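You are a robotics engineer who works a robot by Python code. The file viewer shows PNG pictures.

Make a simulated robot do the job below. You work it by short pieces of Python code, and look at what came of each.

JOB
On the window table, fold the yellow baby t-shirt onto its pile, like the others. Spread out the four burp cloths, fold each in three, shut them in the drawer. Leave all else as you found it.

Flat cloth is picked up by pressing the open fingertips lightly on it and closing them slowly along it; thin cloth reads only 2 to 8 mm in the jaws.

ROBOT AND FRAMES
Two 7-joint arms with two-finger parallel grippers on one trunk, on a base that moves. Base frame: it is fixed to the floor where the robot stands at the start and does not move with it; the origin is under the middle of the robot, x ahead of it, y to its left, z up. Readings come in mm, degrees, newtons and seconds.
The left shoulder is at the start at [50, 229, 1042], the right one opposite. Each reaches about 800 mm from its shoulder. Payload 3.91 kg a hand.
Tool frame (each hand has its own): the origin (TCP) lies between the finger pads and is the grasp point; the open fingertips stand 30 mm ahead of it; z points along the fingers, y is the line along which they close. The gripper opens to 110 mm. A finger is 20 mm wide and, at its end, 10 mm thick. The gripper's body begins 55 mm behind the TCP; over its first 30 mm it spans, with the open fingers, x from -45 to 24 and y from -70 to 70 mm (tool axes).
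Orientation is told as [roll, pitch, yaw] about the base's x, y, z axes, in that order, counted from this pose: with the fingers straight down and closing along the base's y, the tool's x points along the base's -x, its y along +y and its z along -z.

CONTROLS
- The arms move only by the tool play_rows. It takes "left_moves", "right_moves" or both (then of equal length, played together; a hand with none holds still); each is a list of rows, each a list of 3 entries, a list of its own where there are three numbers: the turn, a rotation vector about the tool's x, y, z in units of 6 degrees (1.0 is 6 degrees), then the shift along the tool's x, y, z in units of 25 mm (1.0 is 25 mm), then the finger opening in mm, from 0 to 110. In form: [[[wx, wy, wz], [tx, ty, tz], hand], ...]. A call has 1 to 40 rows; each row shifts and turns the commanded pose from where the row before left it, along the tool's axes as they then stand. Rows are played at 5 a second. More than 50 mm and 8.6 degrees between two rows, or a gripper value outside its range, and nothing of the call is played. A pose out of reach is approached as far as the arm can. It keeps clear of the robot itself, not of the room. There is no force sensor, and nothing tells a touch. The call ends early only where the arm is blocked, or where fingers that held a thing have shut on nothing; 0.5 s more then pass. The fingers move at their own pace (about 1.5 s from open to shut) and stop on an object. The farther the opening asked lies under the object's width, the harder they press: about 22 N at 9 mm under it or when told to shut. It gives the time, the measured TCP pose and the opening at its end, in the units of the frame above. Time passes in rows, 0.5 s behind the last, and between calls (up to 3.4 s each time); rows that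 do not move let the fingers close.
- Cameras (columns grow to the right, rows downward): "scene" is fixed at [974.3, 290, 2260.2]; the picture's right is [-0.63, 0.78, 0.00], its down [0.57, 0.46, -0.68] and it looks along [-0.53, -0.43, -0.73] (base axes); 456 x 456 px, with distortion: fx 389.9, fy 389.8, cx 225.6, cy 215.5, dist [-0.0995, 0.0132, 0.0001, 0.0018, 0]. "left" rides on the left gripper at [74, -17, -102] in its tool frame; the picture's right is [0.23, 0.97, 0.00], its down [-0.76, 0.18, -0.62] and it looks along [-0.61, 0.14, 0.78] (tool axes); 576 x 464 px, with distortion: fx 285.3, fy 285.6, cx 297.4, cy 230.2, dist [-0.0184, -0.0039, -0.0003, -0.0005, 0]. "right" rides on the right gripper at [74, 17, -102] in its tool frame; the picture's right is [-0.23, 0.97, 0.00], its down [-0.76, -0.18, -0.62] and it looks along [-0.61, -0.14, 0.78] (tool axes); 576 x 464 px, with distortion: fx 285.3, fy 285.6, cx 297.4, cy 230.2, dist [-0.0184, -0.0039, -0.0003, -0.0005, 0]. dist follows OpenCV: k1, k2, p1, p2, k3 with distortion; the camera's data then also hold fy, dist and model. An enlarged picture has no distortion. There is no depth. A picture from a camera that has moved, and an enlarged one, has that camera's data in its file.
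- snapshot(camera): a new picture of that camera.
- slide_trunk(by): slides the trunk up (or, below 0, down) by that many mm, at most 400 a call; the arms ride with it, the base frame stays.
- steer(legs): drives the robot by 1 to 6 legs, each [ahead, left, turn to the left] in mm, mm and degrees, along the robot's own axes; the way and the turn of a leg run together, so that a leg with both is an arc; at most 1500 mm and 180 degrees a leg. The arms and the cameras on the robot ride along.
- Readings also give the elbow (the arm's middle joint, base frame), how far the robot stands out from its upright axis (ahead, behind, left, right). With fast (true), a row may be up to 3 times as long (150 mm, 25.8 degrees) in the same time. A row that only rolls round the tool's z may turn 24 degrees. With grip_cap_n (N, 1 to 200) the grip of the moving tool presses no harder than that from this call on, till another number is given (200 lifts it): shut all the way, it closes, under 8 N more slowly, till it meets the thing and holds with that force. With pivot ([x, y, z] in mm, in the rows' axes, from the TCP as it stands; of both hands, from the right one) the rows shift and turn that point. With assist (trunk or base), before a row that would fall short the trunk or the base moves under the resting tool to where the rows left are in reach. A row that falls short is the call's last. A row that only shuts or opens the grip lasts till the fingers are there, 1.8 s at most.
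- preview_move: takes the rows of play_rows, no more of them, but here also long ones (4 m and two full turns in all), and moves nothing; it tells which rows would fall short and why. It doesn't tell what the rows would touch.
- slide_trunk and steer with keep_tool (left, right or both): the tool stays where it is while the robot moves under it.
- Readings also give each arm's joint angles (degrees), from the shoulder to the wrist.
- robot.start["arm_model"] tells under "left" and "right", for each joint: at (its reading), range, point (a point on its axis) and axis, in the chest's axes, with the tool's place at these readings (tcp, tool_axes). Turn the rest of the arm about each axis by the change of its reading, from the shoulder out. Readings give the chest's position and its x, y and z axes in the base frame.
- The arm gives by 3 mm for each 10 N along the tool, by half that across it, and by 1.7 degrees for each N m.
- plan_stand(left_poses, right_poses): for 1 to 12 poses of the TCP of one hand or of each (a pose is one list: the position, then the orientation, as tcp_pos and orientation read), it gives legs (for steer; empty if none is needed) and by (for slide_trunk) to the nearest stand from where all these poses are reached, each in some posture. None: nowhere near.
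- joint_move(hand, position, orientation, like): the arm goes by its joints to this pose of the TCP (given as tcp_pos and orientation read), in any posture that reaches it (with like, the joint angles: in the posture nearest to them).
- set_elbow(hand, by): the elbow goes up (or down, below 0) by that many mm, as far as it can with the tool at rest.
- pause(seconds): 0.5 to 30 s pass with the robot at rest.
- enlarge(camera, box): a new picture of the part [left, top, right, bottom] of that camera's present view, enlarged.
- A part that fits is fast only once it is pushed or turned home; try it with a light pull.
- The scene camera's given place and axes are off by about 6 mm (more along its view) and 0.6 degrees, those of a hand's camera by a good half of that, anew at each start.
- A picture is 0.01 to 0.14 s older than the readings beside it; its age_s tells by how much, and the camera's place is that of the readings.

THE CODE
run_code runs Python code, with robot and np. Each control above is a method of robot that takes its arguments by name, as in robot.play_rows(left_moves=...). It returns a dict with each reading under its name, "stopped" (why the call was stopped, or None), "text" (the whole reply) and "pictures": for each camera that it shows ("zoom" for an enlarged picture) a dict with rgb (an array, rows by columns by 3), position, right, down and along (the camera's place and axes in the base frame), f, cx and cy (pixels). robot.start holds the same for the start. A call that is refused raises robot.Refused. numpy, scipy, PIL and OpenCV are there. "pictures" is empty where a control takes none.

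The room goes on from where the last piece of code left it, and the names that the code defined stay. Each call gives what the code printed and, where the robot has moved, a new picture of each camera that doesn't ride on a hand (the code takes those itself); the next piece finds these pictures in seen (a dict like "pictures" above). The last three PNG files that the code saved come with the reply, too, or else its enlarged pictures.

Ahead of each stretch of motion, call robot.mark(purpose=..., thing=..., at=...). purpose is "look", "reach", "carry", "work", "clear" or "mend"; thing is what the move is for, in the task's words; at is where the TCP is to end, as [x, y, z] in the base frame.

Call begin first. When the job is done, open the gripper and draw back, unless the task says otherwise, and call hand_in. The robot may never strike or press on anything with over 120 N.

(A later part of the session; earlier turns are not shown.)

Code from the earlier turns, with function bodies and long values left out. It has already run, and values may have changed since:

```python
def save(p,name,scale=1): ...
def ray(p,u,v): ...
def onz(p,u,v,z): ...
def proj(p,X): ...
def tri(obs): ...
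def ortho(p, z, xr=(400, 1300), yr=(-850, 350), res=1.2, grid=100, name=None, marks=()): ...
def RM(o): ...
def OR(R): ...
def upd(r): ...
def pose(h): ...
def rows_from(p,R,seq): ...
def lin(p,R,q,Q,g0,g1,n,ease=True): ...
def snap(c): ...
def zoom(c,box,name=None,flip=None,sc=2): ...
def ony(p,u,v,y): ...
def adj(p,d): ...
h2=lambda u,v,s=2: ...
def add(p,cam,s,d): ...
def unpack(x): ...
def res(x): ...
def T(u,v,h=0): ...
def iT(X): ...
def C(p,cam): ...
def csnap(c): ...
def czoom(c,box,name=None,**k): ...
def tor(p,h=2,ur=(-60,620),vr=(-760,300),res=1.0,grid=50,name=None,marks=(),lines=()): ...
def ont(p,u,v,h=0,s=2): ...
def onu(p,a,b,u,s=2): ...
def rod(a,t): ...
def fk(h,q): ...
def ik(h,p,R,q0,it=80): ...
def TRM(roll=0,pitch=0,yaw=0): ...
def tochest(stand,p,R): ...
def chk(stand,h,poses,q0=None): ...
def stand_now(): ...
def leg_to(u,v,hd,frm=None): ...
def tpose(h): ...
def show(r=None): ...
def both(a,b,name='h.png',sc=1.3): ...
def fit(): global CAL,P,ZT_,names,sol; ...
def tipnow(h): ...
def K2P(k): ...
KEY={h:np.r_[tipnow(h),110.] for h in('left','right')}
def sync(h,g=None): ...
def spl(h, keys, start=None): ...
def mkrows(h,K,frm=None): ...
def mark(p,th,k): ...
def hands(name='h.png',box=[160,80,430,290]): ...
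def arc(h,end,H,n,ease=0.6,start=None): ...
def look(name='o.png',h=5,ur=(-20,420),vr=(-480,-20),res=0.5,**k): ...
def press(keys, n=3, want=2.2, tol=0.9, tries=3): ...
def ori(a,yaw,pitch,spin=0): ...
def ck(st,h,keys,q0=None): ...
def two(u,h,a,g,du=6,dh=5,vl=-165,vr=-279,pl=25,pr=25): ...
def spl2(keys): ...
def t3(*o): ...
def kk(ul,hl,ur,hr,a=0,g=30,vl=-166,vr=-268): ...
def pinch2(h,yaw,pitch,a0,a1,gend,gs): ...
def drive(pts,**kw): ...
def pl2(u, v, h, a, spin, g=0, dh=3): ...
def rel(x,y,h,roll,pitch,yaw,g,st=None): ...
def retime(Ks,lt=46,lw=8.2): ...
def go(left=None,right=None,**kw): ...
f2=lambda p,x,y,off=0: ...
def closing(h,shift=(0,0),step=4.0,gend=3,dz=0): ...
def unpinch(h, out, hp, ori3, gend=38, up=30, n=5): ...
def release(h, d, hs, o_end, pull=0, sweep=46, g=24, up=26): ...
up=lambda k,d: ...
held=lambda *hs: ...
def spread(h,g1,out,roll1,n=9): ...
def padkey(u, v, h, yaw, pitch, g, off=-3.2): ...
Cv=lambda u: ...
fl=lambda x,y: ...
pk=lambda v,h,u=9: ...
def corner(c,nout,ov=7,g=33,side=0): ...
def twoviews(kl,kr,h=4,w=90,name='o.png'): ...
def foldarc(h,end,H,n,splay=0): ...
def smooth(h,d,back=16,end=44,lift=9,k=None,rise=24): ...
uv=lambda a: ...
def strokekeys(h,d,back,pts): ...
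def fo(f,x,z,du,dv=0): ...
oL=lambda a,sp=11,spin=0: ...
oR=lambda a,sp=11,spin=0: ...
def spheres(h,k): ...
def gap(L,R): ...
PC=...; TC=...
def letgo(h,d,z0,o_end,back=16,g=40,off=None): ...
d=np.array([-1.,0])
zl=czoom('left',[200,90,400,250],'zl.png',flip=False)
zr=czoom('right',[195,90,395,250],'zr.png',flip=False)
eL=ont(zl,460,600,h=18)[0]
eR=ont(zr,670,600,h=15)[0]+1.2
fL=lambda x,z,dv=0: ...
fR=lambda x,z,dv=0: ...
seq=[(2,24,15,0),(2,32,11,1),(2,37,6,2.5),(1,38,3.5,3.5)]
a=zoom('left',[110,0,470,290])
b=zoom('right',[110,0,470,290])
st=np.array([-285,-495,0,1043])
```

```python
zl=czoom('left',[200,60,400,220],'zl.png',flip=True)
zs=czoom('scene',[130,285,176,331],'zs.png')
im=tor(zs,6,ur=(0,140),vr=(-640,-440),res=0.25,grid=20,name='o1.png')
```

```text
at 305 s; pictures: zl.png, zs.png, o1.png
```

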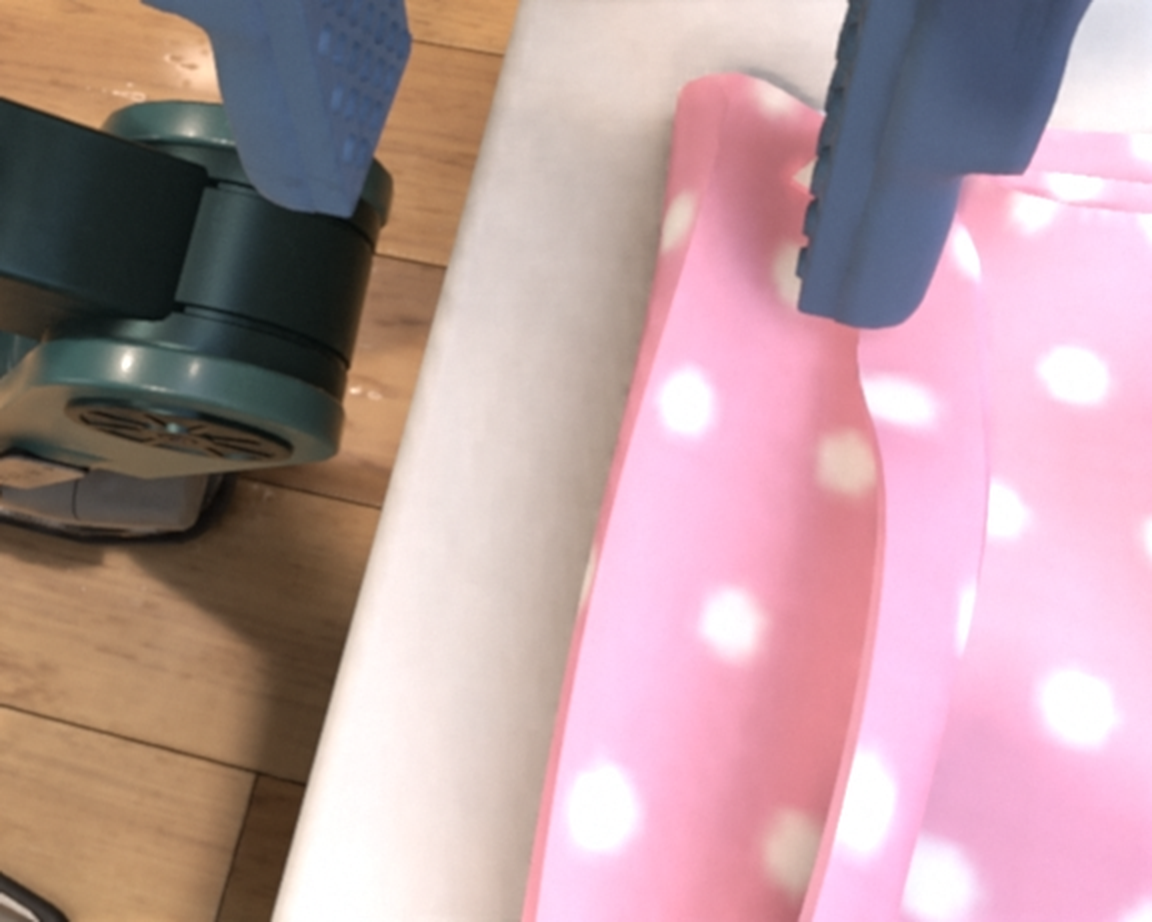

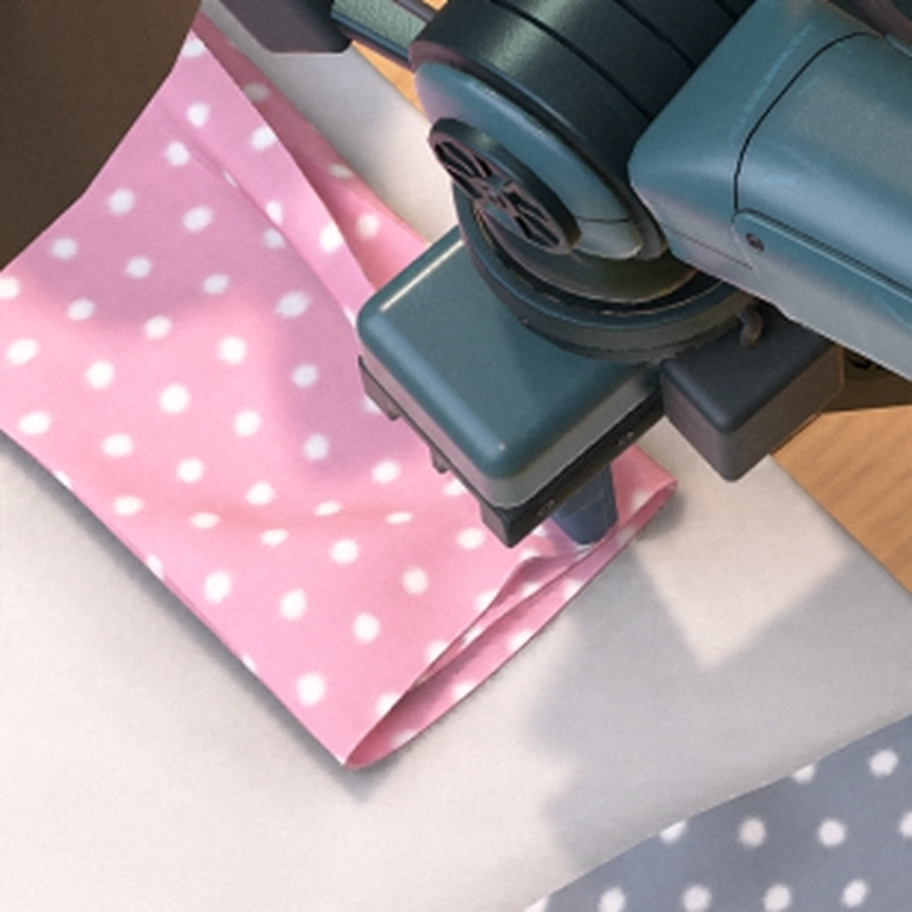

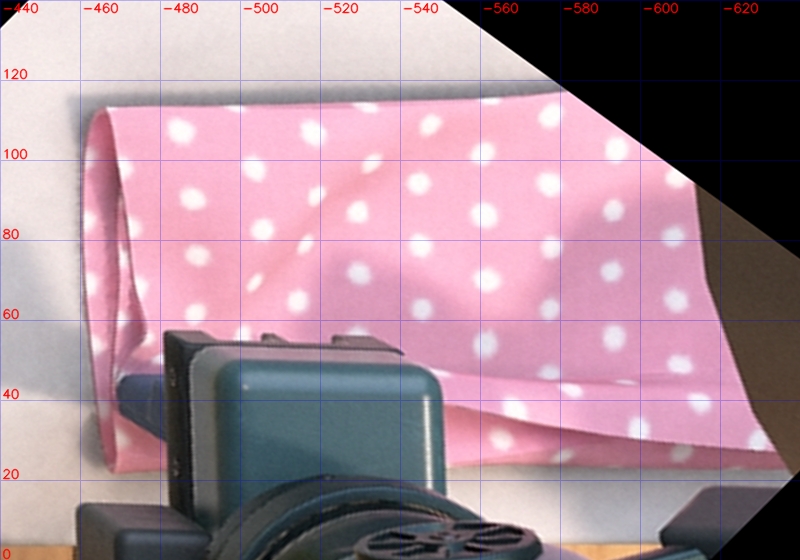

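```python
kl=[45,-474,42,*oL(0),40];kr=[42,-666,38,*oR(0),40]
mark('clear',PC,kl)
L=spl('left',[(2,[21,-476,24,*oL(3),40]),(3,kl)]);R=spl('right',[(2,[16,-664,20,*oR(3),40]),(3,kr)])
r=go(left=L,right=R,quiet=True)
zl=czoom('left',[220,60,420,220],'zl.png',flip=True)
zs=czoom('scene',[130,285,176,331],'zs.png')
im=tor(zs,6,ur=(0,140),vr=(-640,-440),res=0.25,grid=20,name='o1.png')
```

```text
left tip [  45.7 -473.4   42.     0.2   11.1   90.1] err [ 0.7  0.6 -0.   0.2  0.1  0.1] g 39.8
right tip [  41.9 -665.6   38.5   -0.2   11.1  -90. ] err [-0.1  0.4  0.5 -0.2  0.1 -0. ] g 40.3
at 307 s; pictures: scene, zl.png, zs.png, o1.png
```

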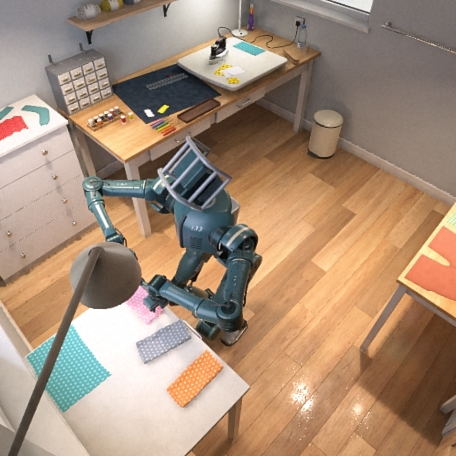

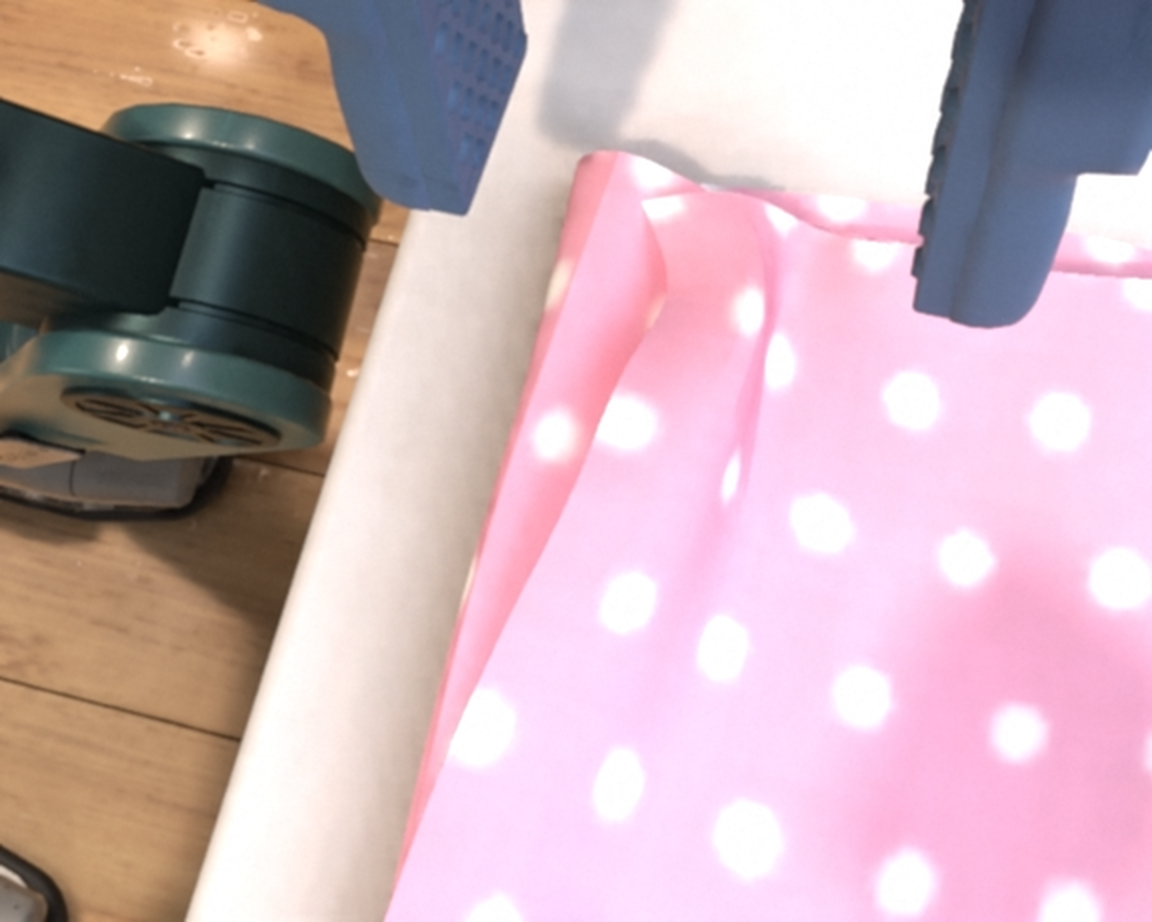

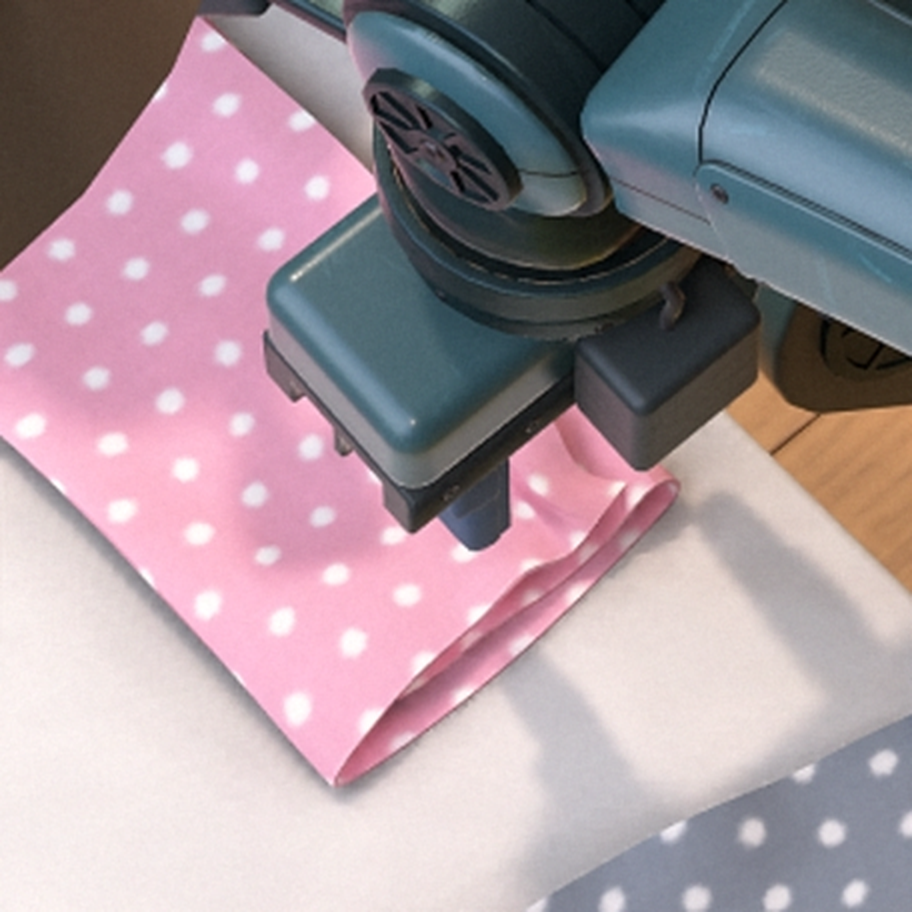

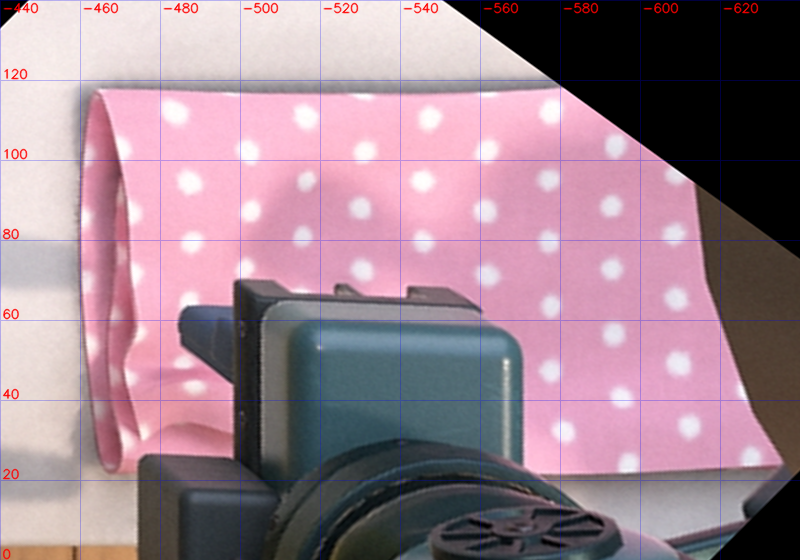

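```python
kl=[371,-428,5.6,0,-22,0,36];kr=[365,-622,-0.5,0,-20,0,36]
mark('reach',TC,kl)
drive([(-285,-495,0)])
L=spl('left',[(6,[230,-405,62,0,-4,45,36]),(7,up(kl,14))]);R=spl('right',[(6,[225,-632,58,0,-3,-45,36]),(7,up(kr,14))])
print(gap(L,R))
if gap(L,R).min()>8:
    r=go(left=L,right=R,quiet=True)
    if r:
        r=press(dict(left=kl,right=kr),n=3,want=2.2)
        twoviews(KEY['left'],KEY['right'],h=1.5,w=70)
        zs=look('o1.png',h=3,ur=(-20,580),vr=(-760,-300),res=0.7)
```

```text
left [  91.5 -410.4   71.1] [ 0.2 11.1 89.8] g 39.8 j [ 102   39 -103  119  -82   70  -12] el [ 15. -88. 306.]
right [  87.3 -614.1   68. ] [ -0.2  11.  -90.3] g 40.3 j [ 100   45 -102  122  -84   71  -15] el [  -7. -933.  296.]
stand [-282.  -496.    -0.1 1041. ] t 308.2
[24 18 12  9 11 16 21 30 44 37 33 32 32]
left tip [ 371.  -427.8   19.7   -0.2  -21.9    0.1] err [ 0.   0.2  0.1 -0.2  0.1  0.1] g 37.0
right tip [ 365.4 -621.9   13.8   -0.   -20.1    0.1] err [ 0.4  0.1  0.3  0.  -0.1  0.1] g 37.2
left tip [ 371.4 -428.     9.     0.   -22.4    0.1] err [ 0.4 -0.   3.4  0.  -0.4  0.1] g 36.2
right tip [ 364.8 -621.1    1.2    0.2  -20.4   -0.1] err [-0.2  0.9  1.7  0.2 -0.4 -0.1] g 36.0
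at 313 s; pictures: scene, o.png, o1.png
```

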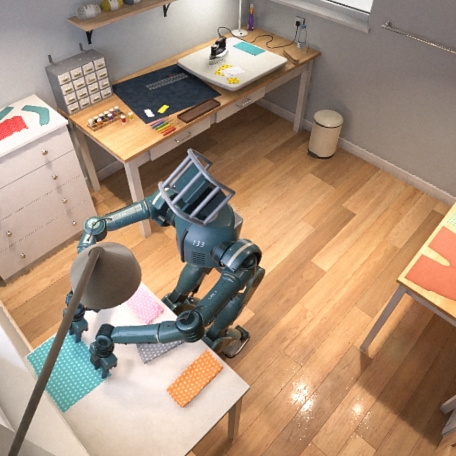

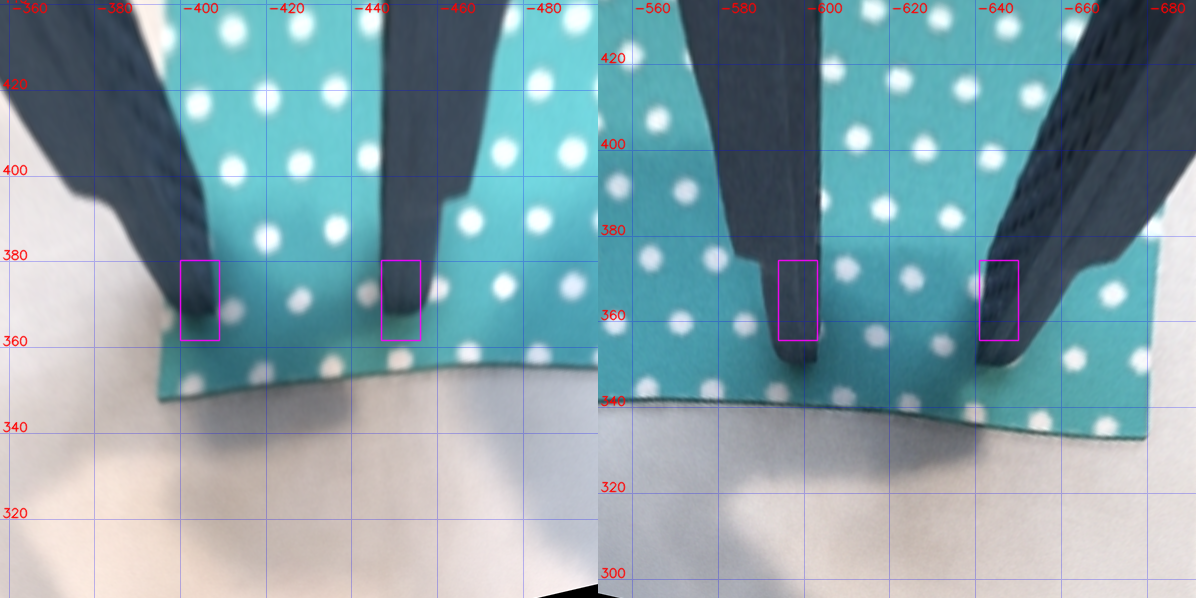

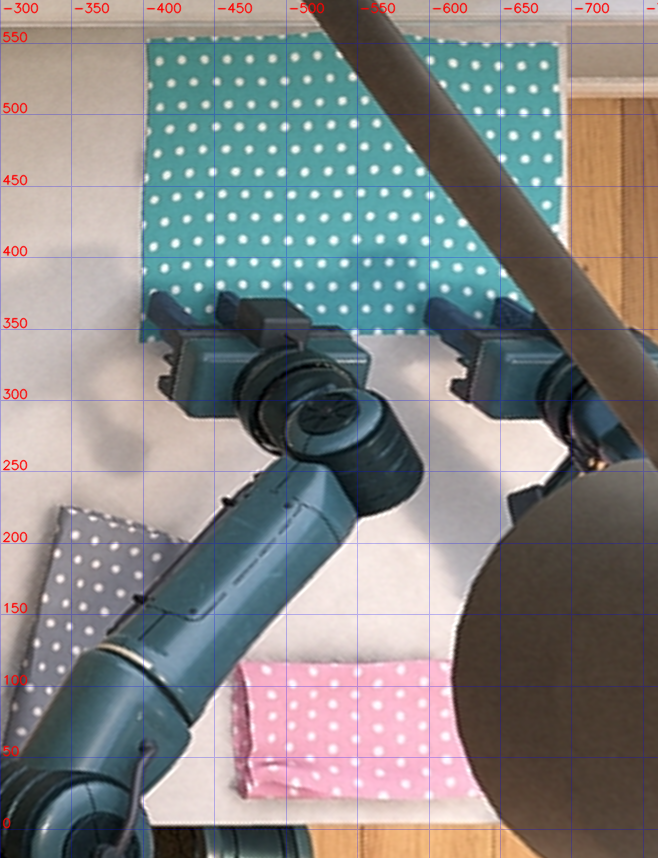

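```python
kl=[371-206,-428-43,4.0,0,-14,0,36];kr=[365-206,-622-43,-1.2,0,-17,0,36]
mark('work',TC,kl)
L=spl('left',[(7,[371-108,-428-41,5.0,0,-18,0,36]),(6,kl)]);R=spl('right',[(7,[365-108,-622-41,-0.9,0,-18.5,0,36]),(6,kr)])
r=go(left=L,right=R)
twoviews(KEY['left'],KEY['right'],h=1.5,w=70)
zs=look('o1.png',h=2,ur=(-20,420),vr=(-760,-300),res=0.55)
```

```text
left 13 rows, max step 21.6 0.9
right 13 rows, max step 21.8 0.3
left tip [ 166.  -471.1    5.6    0.2  -14.3   -0.2] err [ 1.  -0.1  1.6  0.2 -0.3 -0.2] g 36.2
right tip [ 159.3 -664.2    1.2    0.1  -17.3    0.1] err [ 0.3  0.8  2.4  0.1 -0.3  0.1] g 36.2
at 316 s; pictures: scene, o.png, o1.png
```

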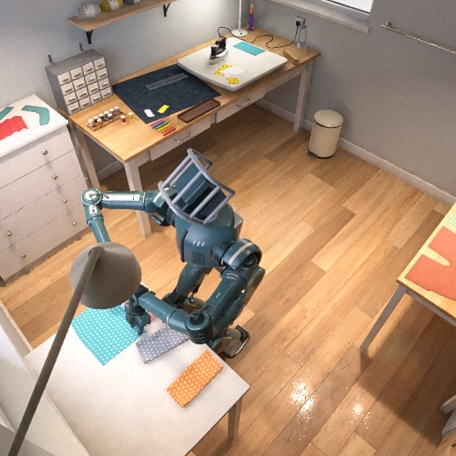

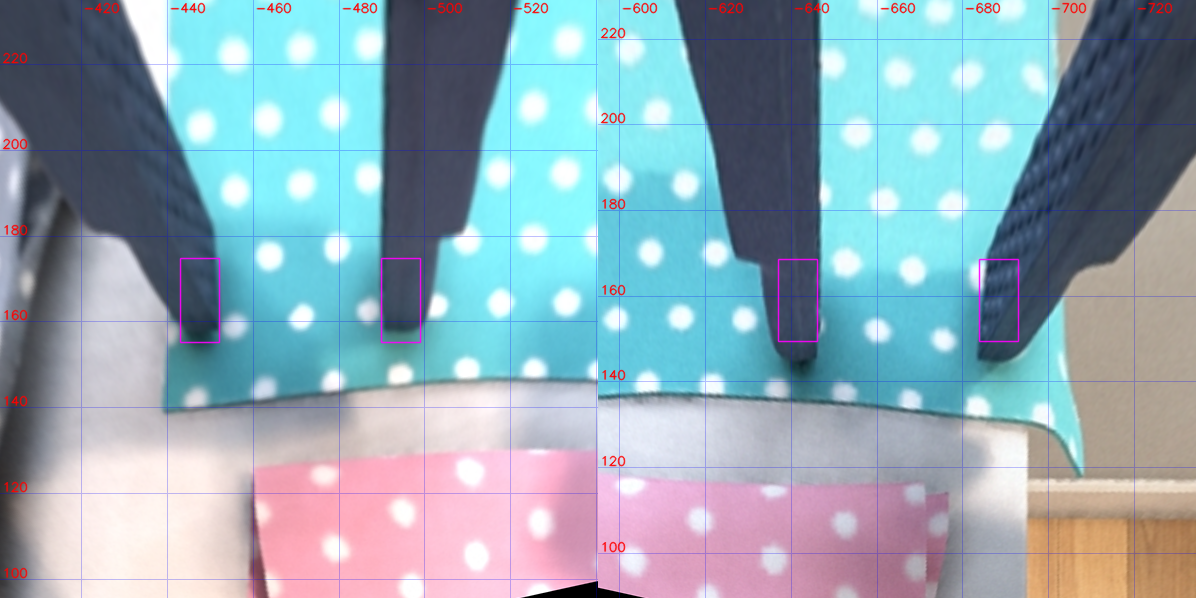

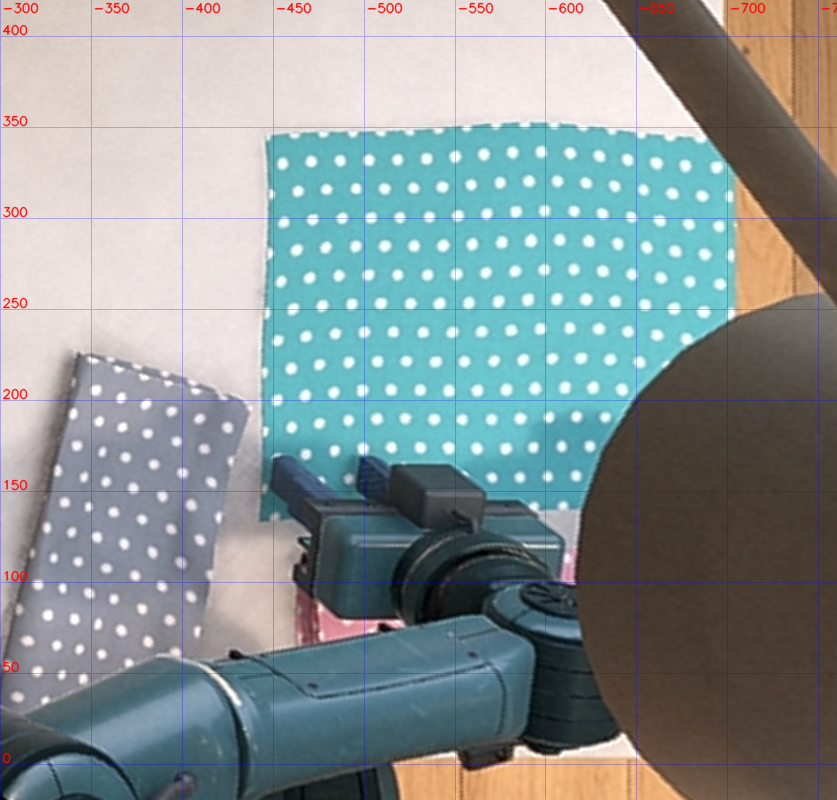

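```python
kl=[157,-463.5,3.6,0,-14,-2,36];kr=[334,-465.5,-0.6,0,-21,0,36]
mark('reach',TC,kr)
L=spl('left',[(3,[164,-469,18,0,-14,0,36]),(8,up(kl,11))]);R=spl('right',[(2,[165,-664,20,0,-17,0,36]),(4,[305,-612,34,0,-20,0,36]),(5,up(kr,13))])
print(gap(L,R))
r=go(left=L,right=R,quiet=True)
if r: twoviews(kl,kr,h=1.5,w=60)
```

```text
[33 32 29 35 35 26 10 -4  2  4  7]
left tip [ 157.2 -463.3   14.8    0.2  -14.1   -1.9] err [ 0.2  0.2  0.2  0.2 -0.1  0.1] g 36.2
right tip [ 334.  -464.7   12.9    0.1  -20.8   -0.2] err [ 0.   0.8  0.5  0.1  0.2 -0.2] g 36.2
at 319 s; pictures: scene, o.png
```

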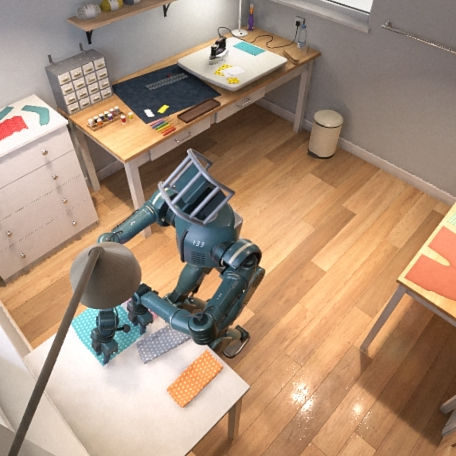

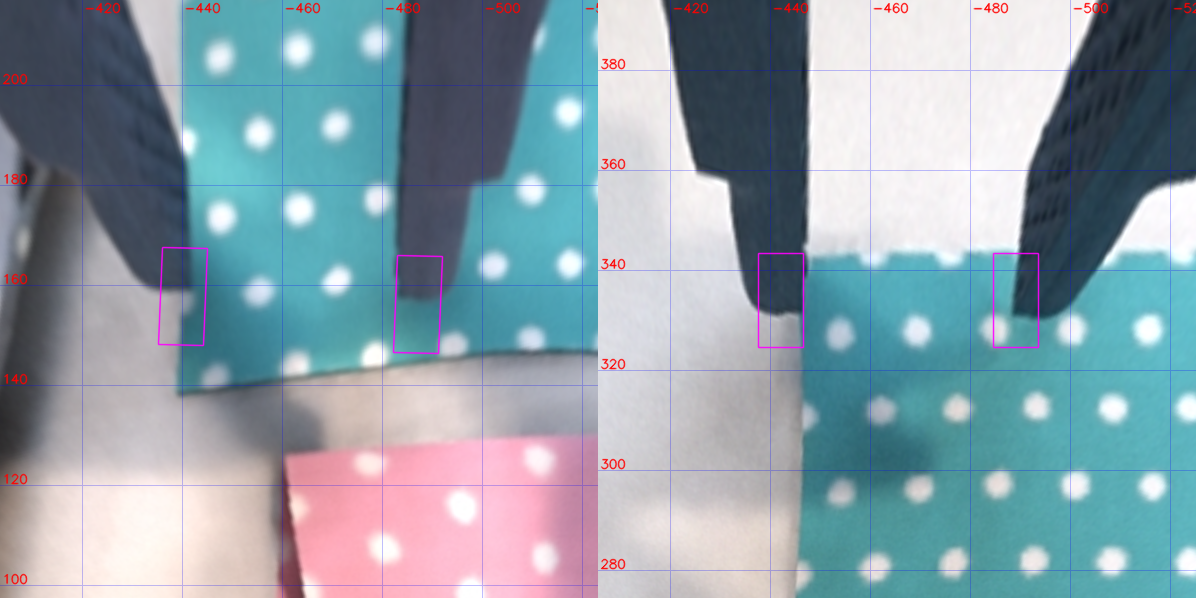

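```python
kl=[161,-463,4.0,0,-16,-2,36];kr=[336,-471,-1.0,0,-19,0,36]
print(gap([kl],[kr]))
r=press(dict(left=kl,right=kr),n=3,want=2.2)
r=go(left=closing('left',shift=(-0.5,-15)),right=closing('right',shift=(0,-15)),quiet=True)
print(held('left','right'))
twoviews(KEY['left'],KEY['right'],h=1.5,w=60)
```

```text
[12]
left tip [ 160.4 -463.5    5.8   -0.2  -15.9   -1.7] err [-0.6 -0.5  1.8 -0.2  0.1  0.3] g 36.5
right tip [ 336.  -470.1    1.1    0.3  -19.    -0.2] err [-0.   0.9  2.1  0.3  0.  -0.2] g 36.2
left tip [ 160.4 -477.7    5.8   -0.1  -16.3   -1.9] err [-0.1  0.3  1.8 -0.1 -0.3  0.1] g 2.4
right tip [ 336.  -485.7    1.1    0.   -19.2    0.2] err [-0.   0.3  2.1  0.  -0.2  0.2] g 2.4
True
at 323 s; pictures: scene, o.png
```

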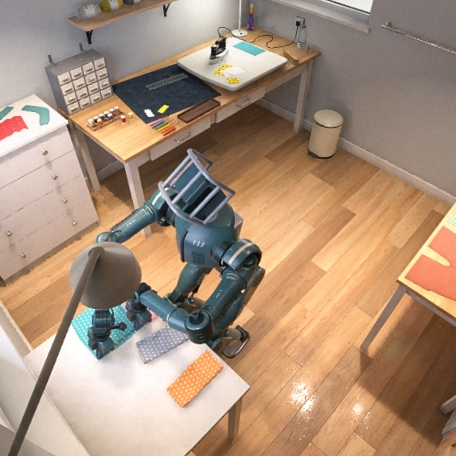

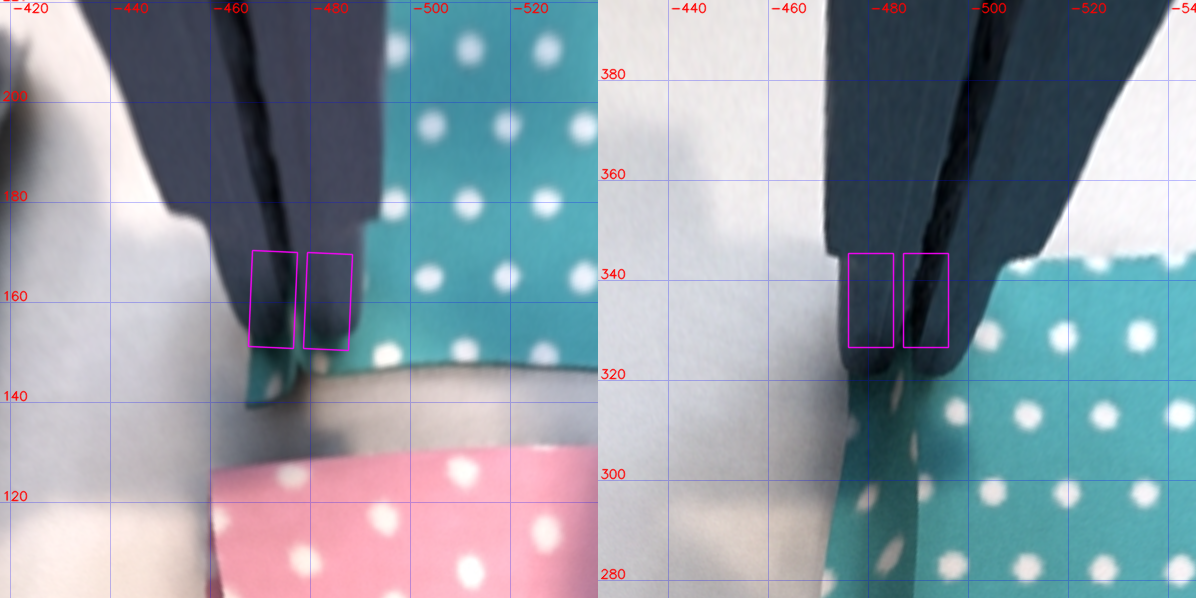

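```python
sl=[160.5,-438,31,0,-16,-1,0];sr=[336,-442,26,0,-19,0,0]
el=[161,-536,17.5,32,-16,1,0];er=[336,-540,13,32,-19,0,0]
L=np.vstack([spl('left',[(2,[160.5,-472,19,0,-16,-2,0]),(4,sl)]),arc('left',el,60,11,start=sl)])
R=np.vstack([spl('right',[(2,[336,-479,14,0,-19,0,0]),(4,sr)]),arc('right',er,55.5,11,start=sr)])
print(gap(L,R))
mark('work',TC,el)
r=go(left=L,right=R)
a=zoom('left',[110,10,470,300]);b=zoom('right',[110,10,470,300]);both(a,b)
zs=look('o1.png',h=3,ur=(-20,420),vr=(-760,-300),res=0.55)
```

```text
[12 12 12 12 13 13 12 12 11 11 10 10  9  9  8  8  8]
left 17 rows, max step 20.1 3.8
right 17 rows, max step 20.1 3.8
left tip [ 160.8 -536.1   17.8   32.1  -16.     0.8] err [-0.2 -0.1  0.3  0.1  0.  -0.2] g 2.4
right tip [ 335.6 -540.2   13.6   31.9  -18.9   -0. ] err [-0.4 -0.2  0.6 -0.1  0.1 -0. ] g 2.4
at 327 s; pictures: scene, h.png, o1.png
```

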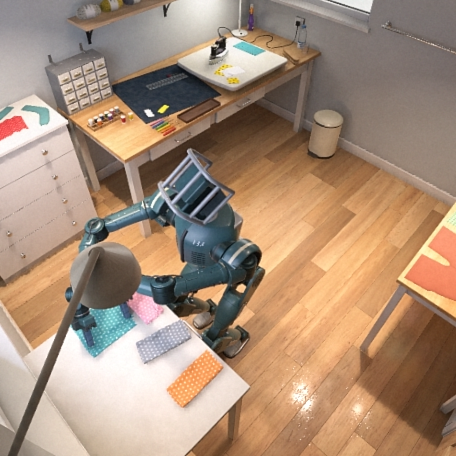

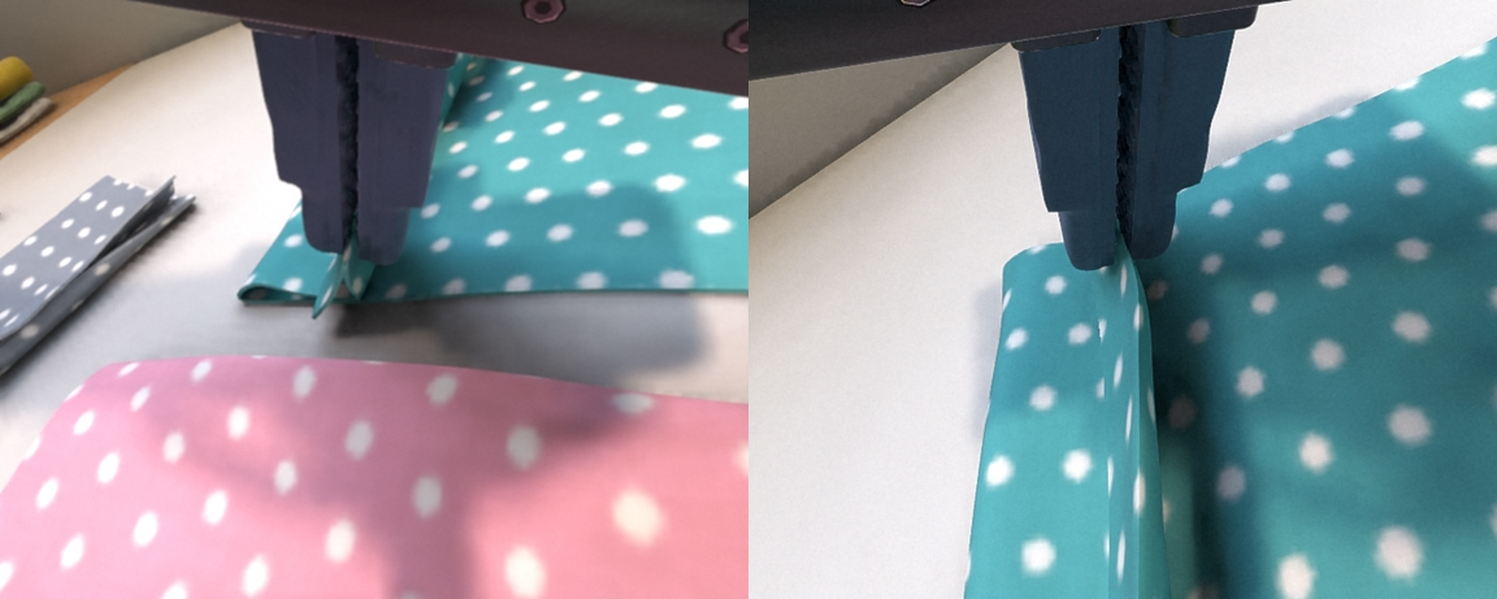

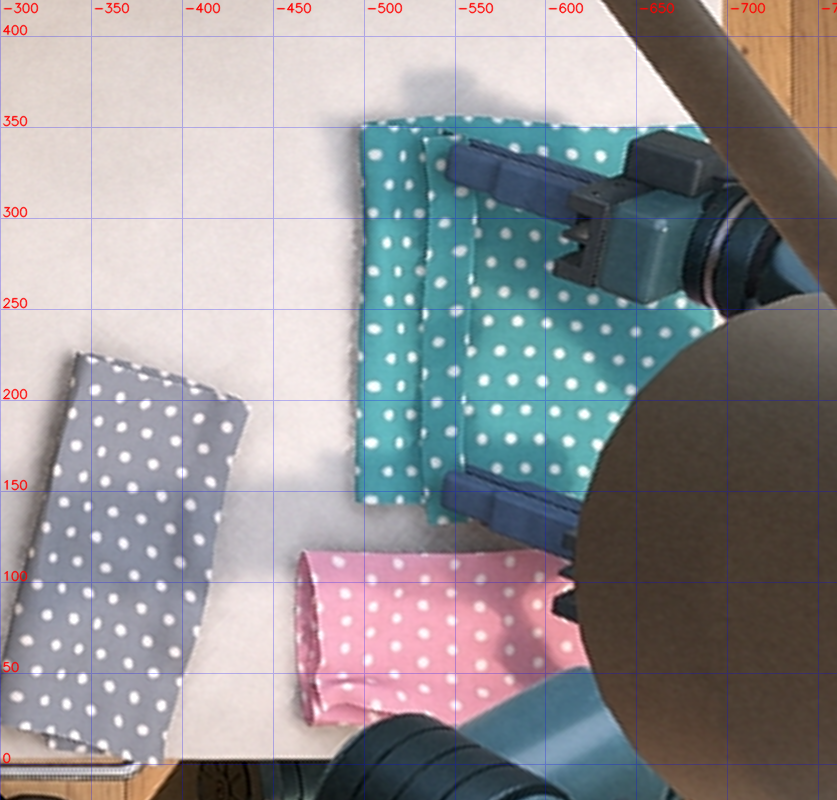

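```python
d=np.array([0,-1.])
mark('clear',TC,KEY['left'])
L=letgo('left',d,5.5,[-4,-15,0],back=18,off=4.4+1.8);R=letgo('right',d,5.5,[-4,-17,0],back=18,off=-0.5+1.8)
print(gap(L,R))
r=go(left=L,right=R,quiet=True)
zl=czoom('left',[200,90,400,250],'zl.png',flip=False)
zr=czoom('right',[195,90,395,250],'zr.png',flip=False)
zs=look('o1.png',h=4,ur=(110,380),vr=(-640,-470),res=0.3,grid=20)
```

```text
[ 9 10 12 14 14]
left tip [ 160.7 -538.2   11.8   -3.8  -15.1   -0.1] err [-0.3 -0.2  0.1  0.2 -0.1 -0.1] g 40.6
right tip [ 336.  -542.3    7.    -3.9  -17.1   -0. ] err [-0.  -0.3  0.2  0.1 -0.1 -0. ] g 39.8
at 328 s; pictures: scene, zl.png, zr.png, o1.png
```

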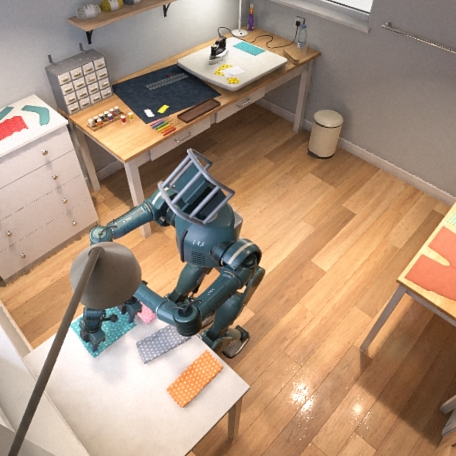

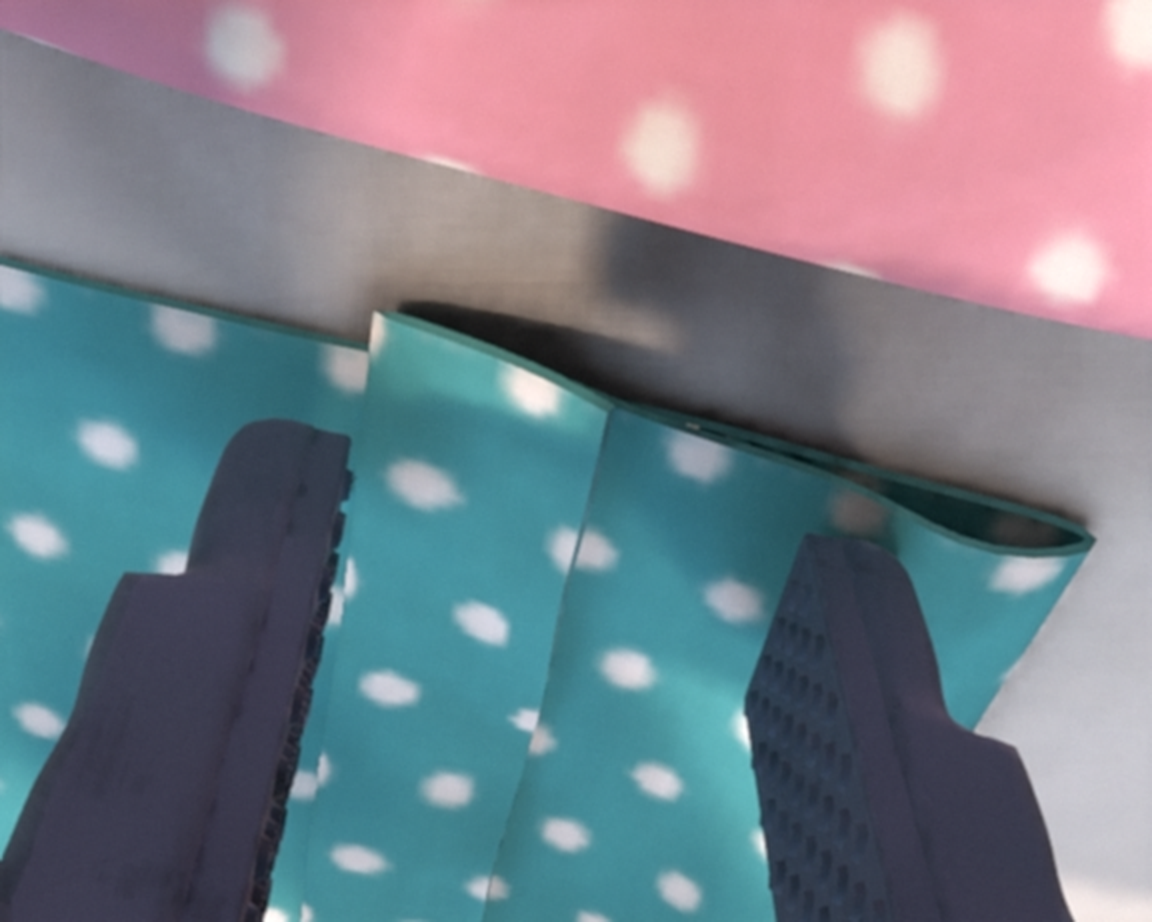

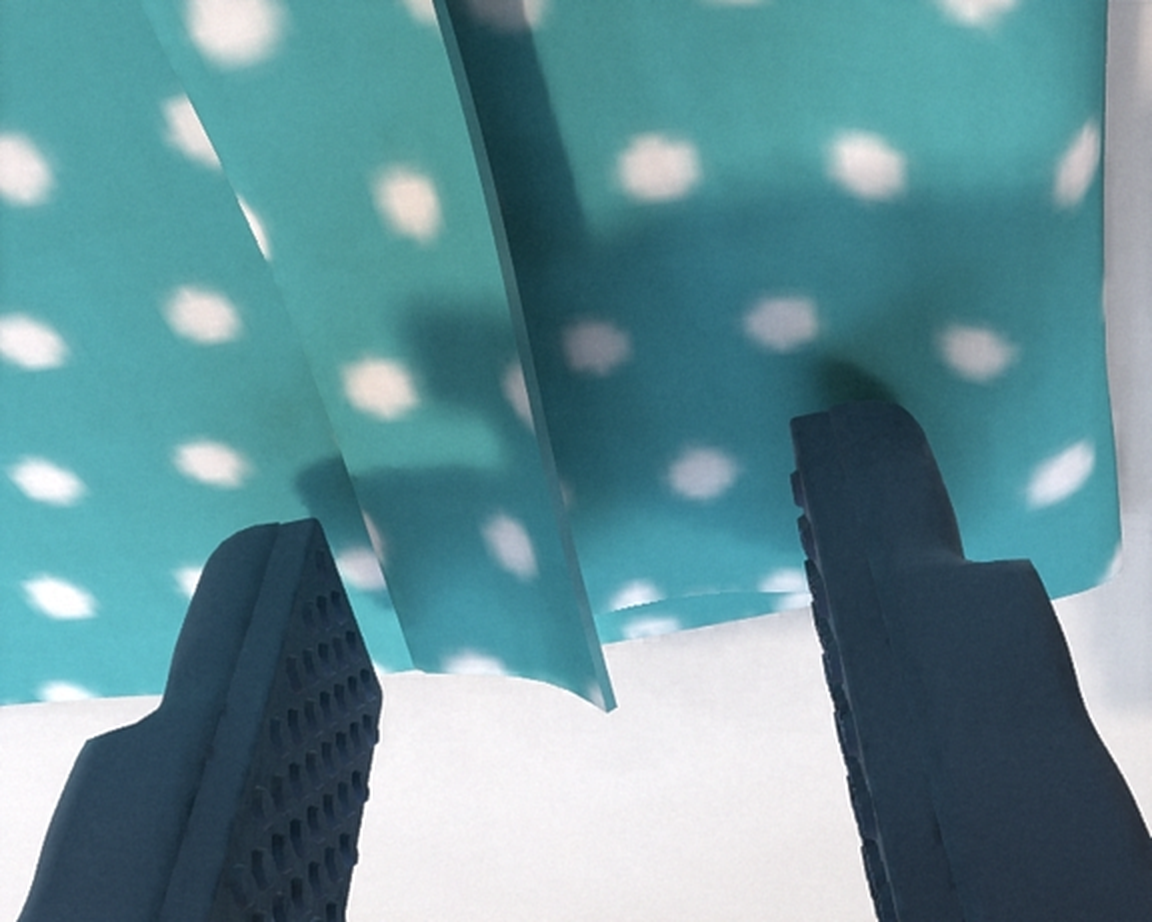

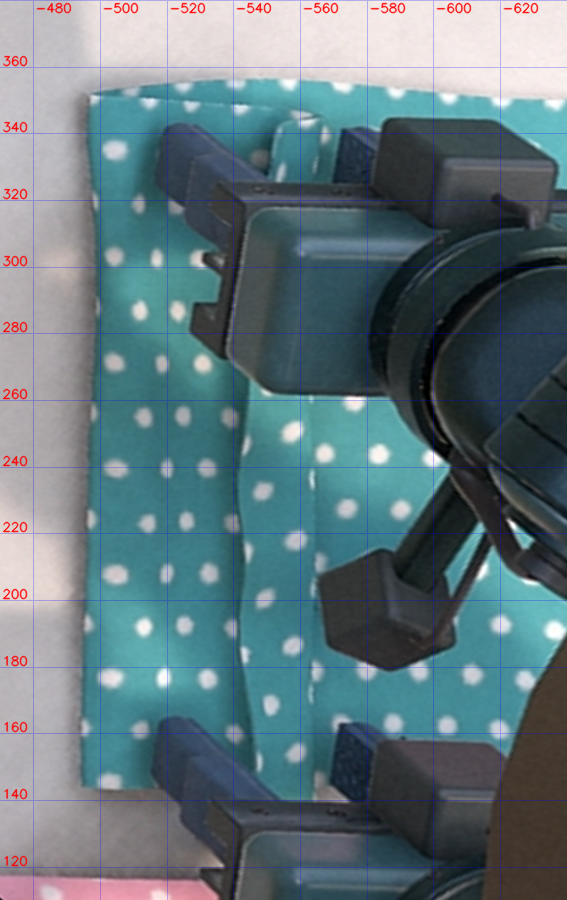

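```python
def osc(z,u,v,h):
    x,y=proj(z,np.array([T(u,v,h)]))[0];return (2*x+0.5,2*y+0.5)
for n,a,b in[('lip1',(423,484),(154,-558.5)),('lip2',(481,621),(168.5,-551)),('lip3',(388,688),(186,-558)),('lip4',(446,789),(200.5,-549.5)),('edge',(566,547),(151,-547.5)),('flap',(626,668),(176.5,-532.5)),('flap2',(733,600),(161,-512)),('base',(108,444),(163,-588))]:
    X,e=t3((zl,a),(zs,osc(zs,*b,4)));print(n,X.round(1),np.round(e,1))
print([ont(zl,*p,h=11).round(1) for p in[(610,410),(572,560),(530,730)]],[ont(zl,*p,h=5).round(1) for p in[(375,312),(350,570)]])
print([ont(zr,*p,h=15).round(1) for p in[(612,710),(550,470),(495,230)]],[ont(zr,*p,h=3).round(1) for p in[(412,668),(350,470)]])
```

```text
Traceback (most recent call last):
  File "code138", line 4, in <module>
    X,e=t3((zl,a),(zs,osc(zs,*b,4)));print(n,X.round(1),np.round(e,1))
                      ~~~^^^^^^^^^
  File "code138", line 2, in osc
    x,y=proj(z,np.array([T(u,v,h)]))[0];return (2*x+0.5,2*y+0.5)
    ^^^
TypeError: cannot unpack non-iterable numpy.float64 object
at 328 s; pictures: none, as the robot has not moved
```

```python
def osc(z,u,v,h):
    x,y=np.ravel(proj(z,np.array([T(u,v,h)])));return (2*x+0.5,2*y+0.5)
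for n,a,b in[('lip1',(423,484),(154,-558.5)),('lip2',(481,621),(168.5,-551)),('lip3',(388,688),(186,-558)),('lip4',(446,789),(200.5,-549.5)),('edge',(566,547),(151,-547.5)),('flap',(626,668),(176.5,-532.5)),('flap2',(733,600),(161,-512)),('base',(108,444),(163,-588))]:
    X,e=t3((zl,a),(zs,osc(zs,*b,4)));print(n,X.round(1),np.round(e,1))
print([ont(zl,*p,h=11).round(1) for p in[(610,410),(572,560),(530,730)]],[ont(zl,*p,h=5).round(1) for p in[(375,312),(350,570)]])
print([ont(zr,*p,h=15).round(1) for p in[(612,710),(550,470),(495,230)]],[ont(zr,*p,h=3).round(1) for p in[(412,668),(350,470)]])
```

```text
lip1 [ 154.7 -554.    10.3] [1. 1.]
lip2 [ 169.4 -545.9   11.5] [0.9 0.9]
lip3 [ 186.3 -554.2    8.4] [1.2 1.2]
lip4 [ 200.8 -545.6    8.9] [1.2 1.2]
edge [ 152.7 -540.1   16. ] [0.8 0.8]
flap [ 176.5 -530.1    6.8] [1. 1.]
flap2 [ 162.8 -517.3    2.6] [4.7 4.7]
base [ 163.1 -584.9    6.3] [1.6 1.6]
[array([ 140.3, -538.6,   11. ]), array([ 158.3, -538.2,   11. ]), array([ 183.8, -537.5,   11. ])] [array([ 140.8, -560.1,    5. ]), array([ 172.5, -559.2,    5. ])]
[array([ 349.4, -543.9,   15. ]), array([ 317.5, -541.8,   15. ]), array([ 294.9, -539.8,   15. ])] [array([ 352.9, -566. ,    3. ]), array([ 324.7, -562.4,    3. ])]
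at 328 s; pictures: none, as the robot has not moved
```

```python
eL=-538.4;eR=-542.3
fL=lambda x,z,du=0:[160.5-du,eL-x-20.2,z+4.2+1.8,-4,-15,0,40]
fR=lambda x,z,du=0:[336+du,eR-x-19.9,z-0.5+1.8,-4,-17,0,40]
seq=[(2,-4,4.6,0),(2,3,4.8,0),(2,8,8,0),(1,13,10,0),(2,22,8.5,0),(2,30,4.8,1),(2,35,2.4,3)]
mark('work',TC,fL(35,3))
r=go(**spl2([(n,(fL(x,z,d),fR(x,z,d))) for n,x,z,d in seq]),quiet=True)
a=zoom('left',[110,10,470,300]);b=zoom('right',[110,0,470,290]);both(a,b)
zs=look('o1.png',h=3,ur=(100,400),vr=(-740,-440),res=0.4,grid=20)
```

```text
left tip [ 157.1 -593.9    9.2   -3.7  -15.1   -0.1] err [-0.4 -0.3  0.8  0.3 -0.1 -0.1] g 40.6
right tip [ 339.1 -597.4    3.8   -3.8  -17.1   -0. ] err [ 0.1 -0.2  0.1  0.2 -0.1 -0. ] g 39.8
at 331 s; pictures: scene, h.png, o1.png
```

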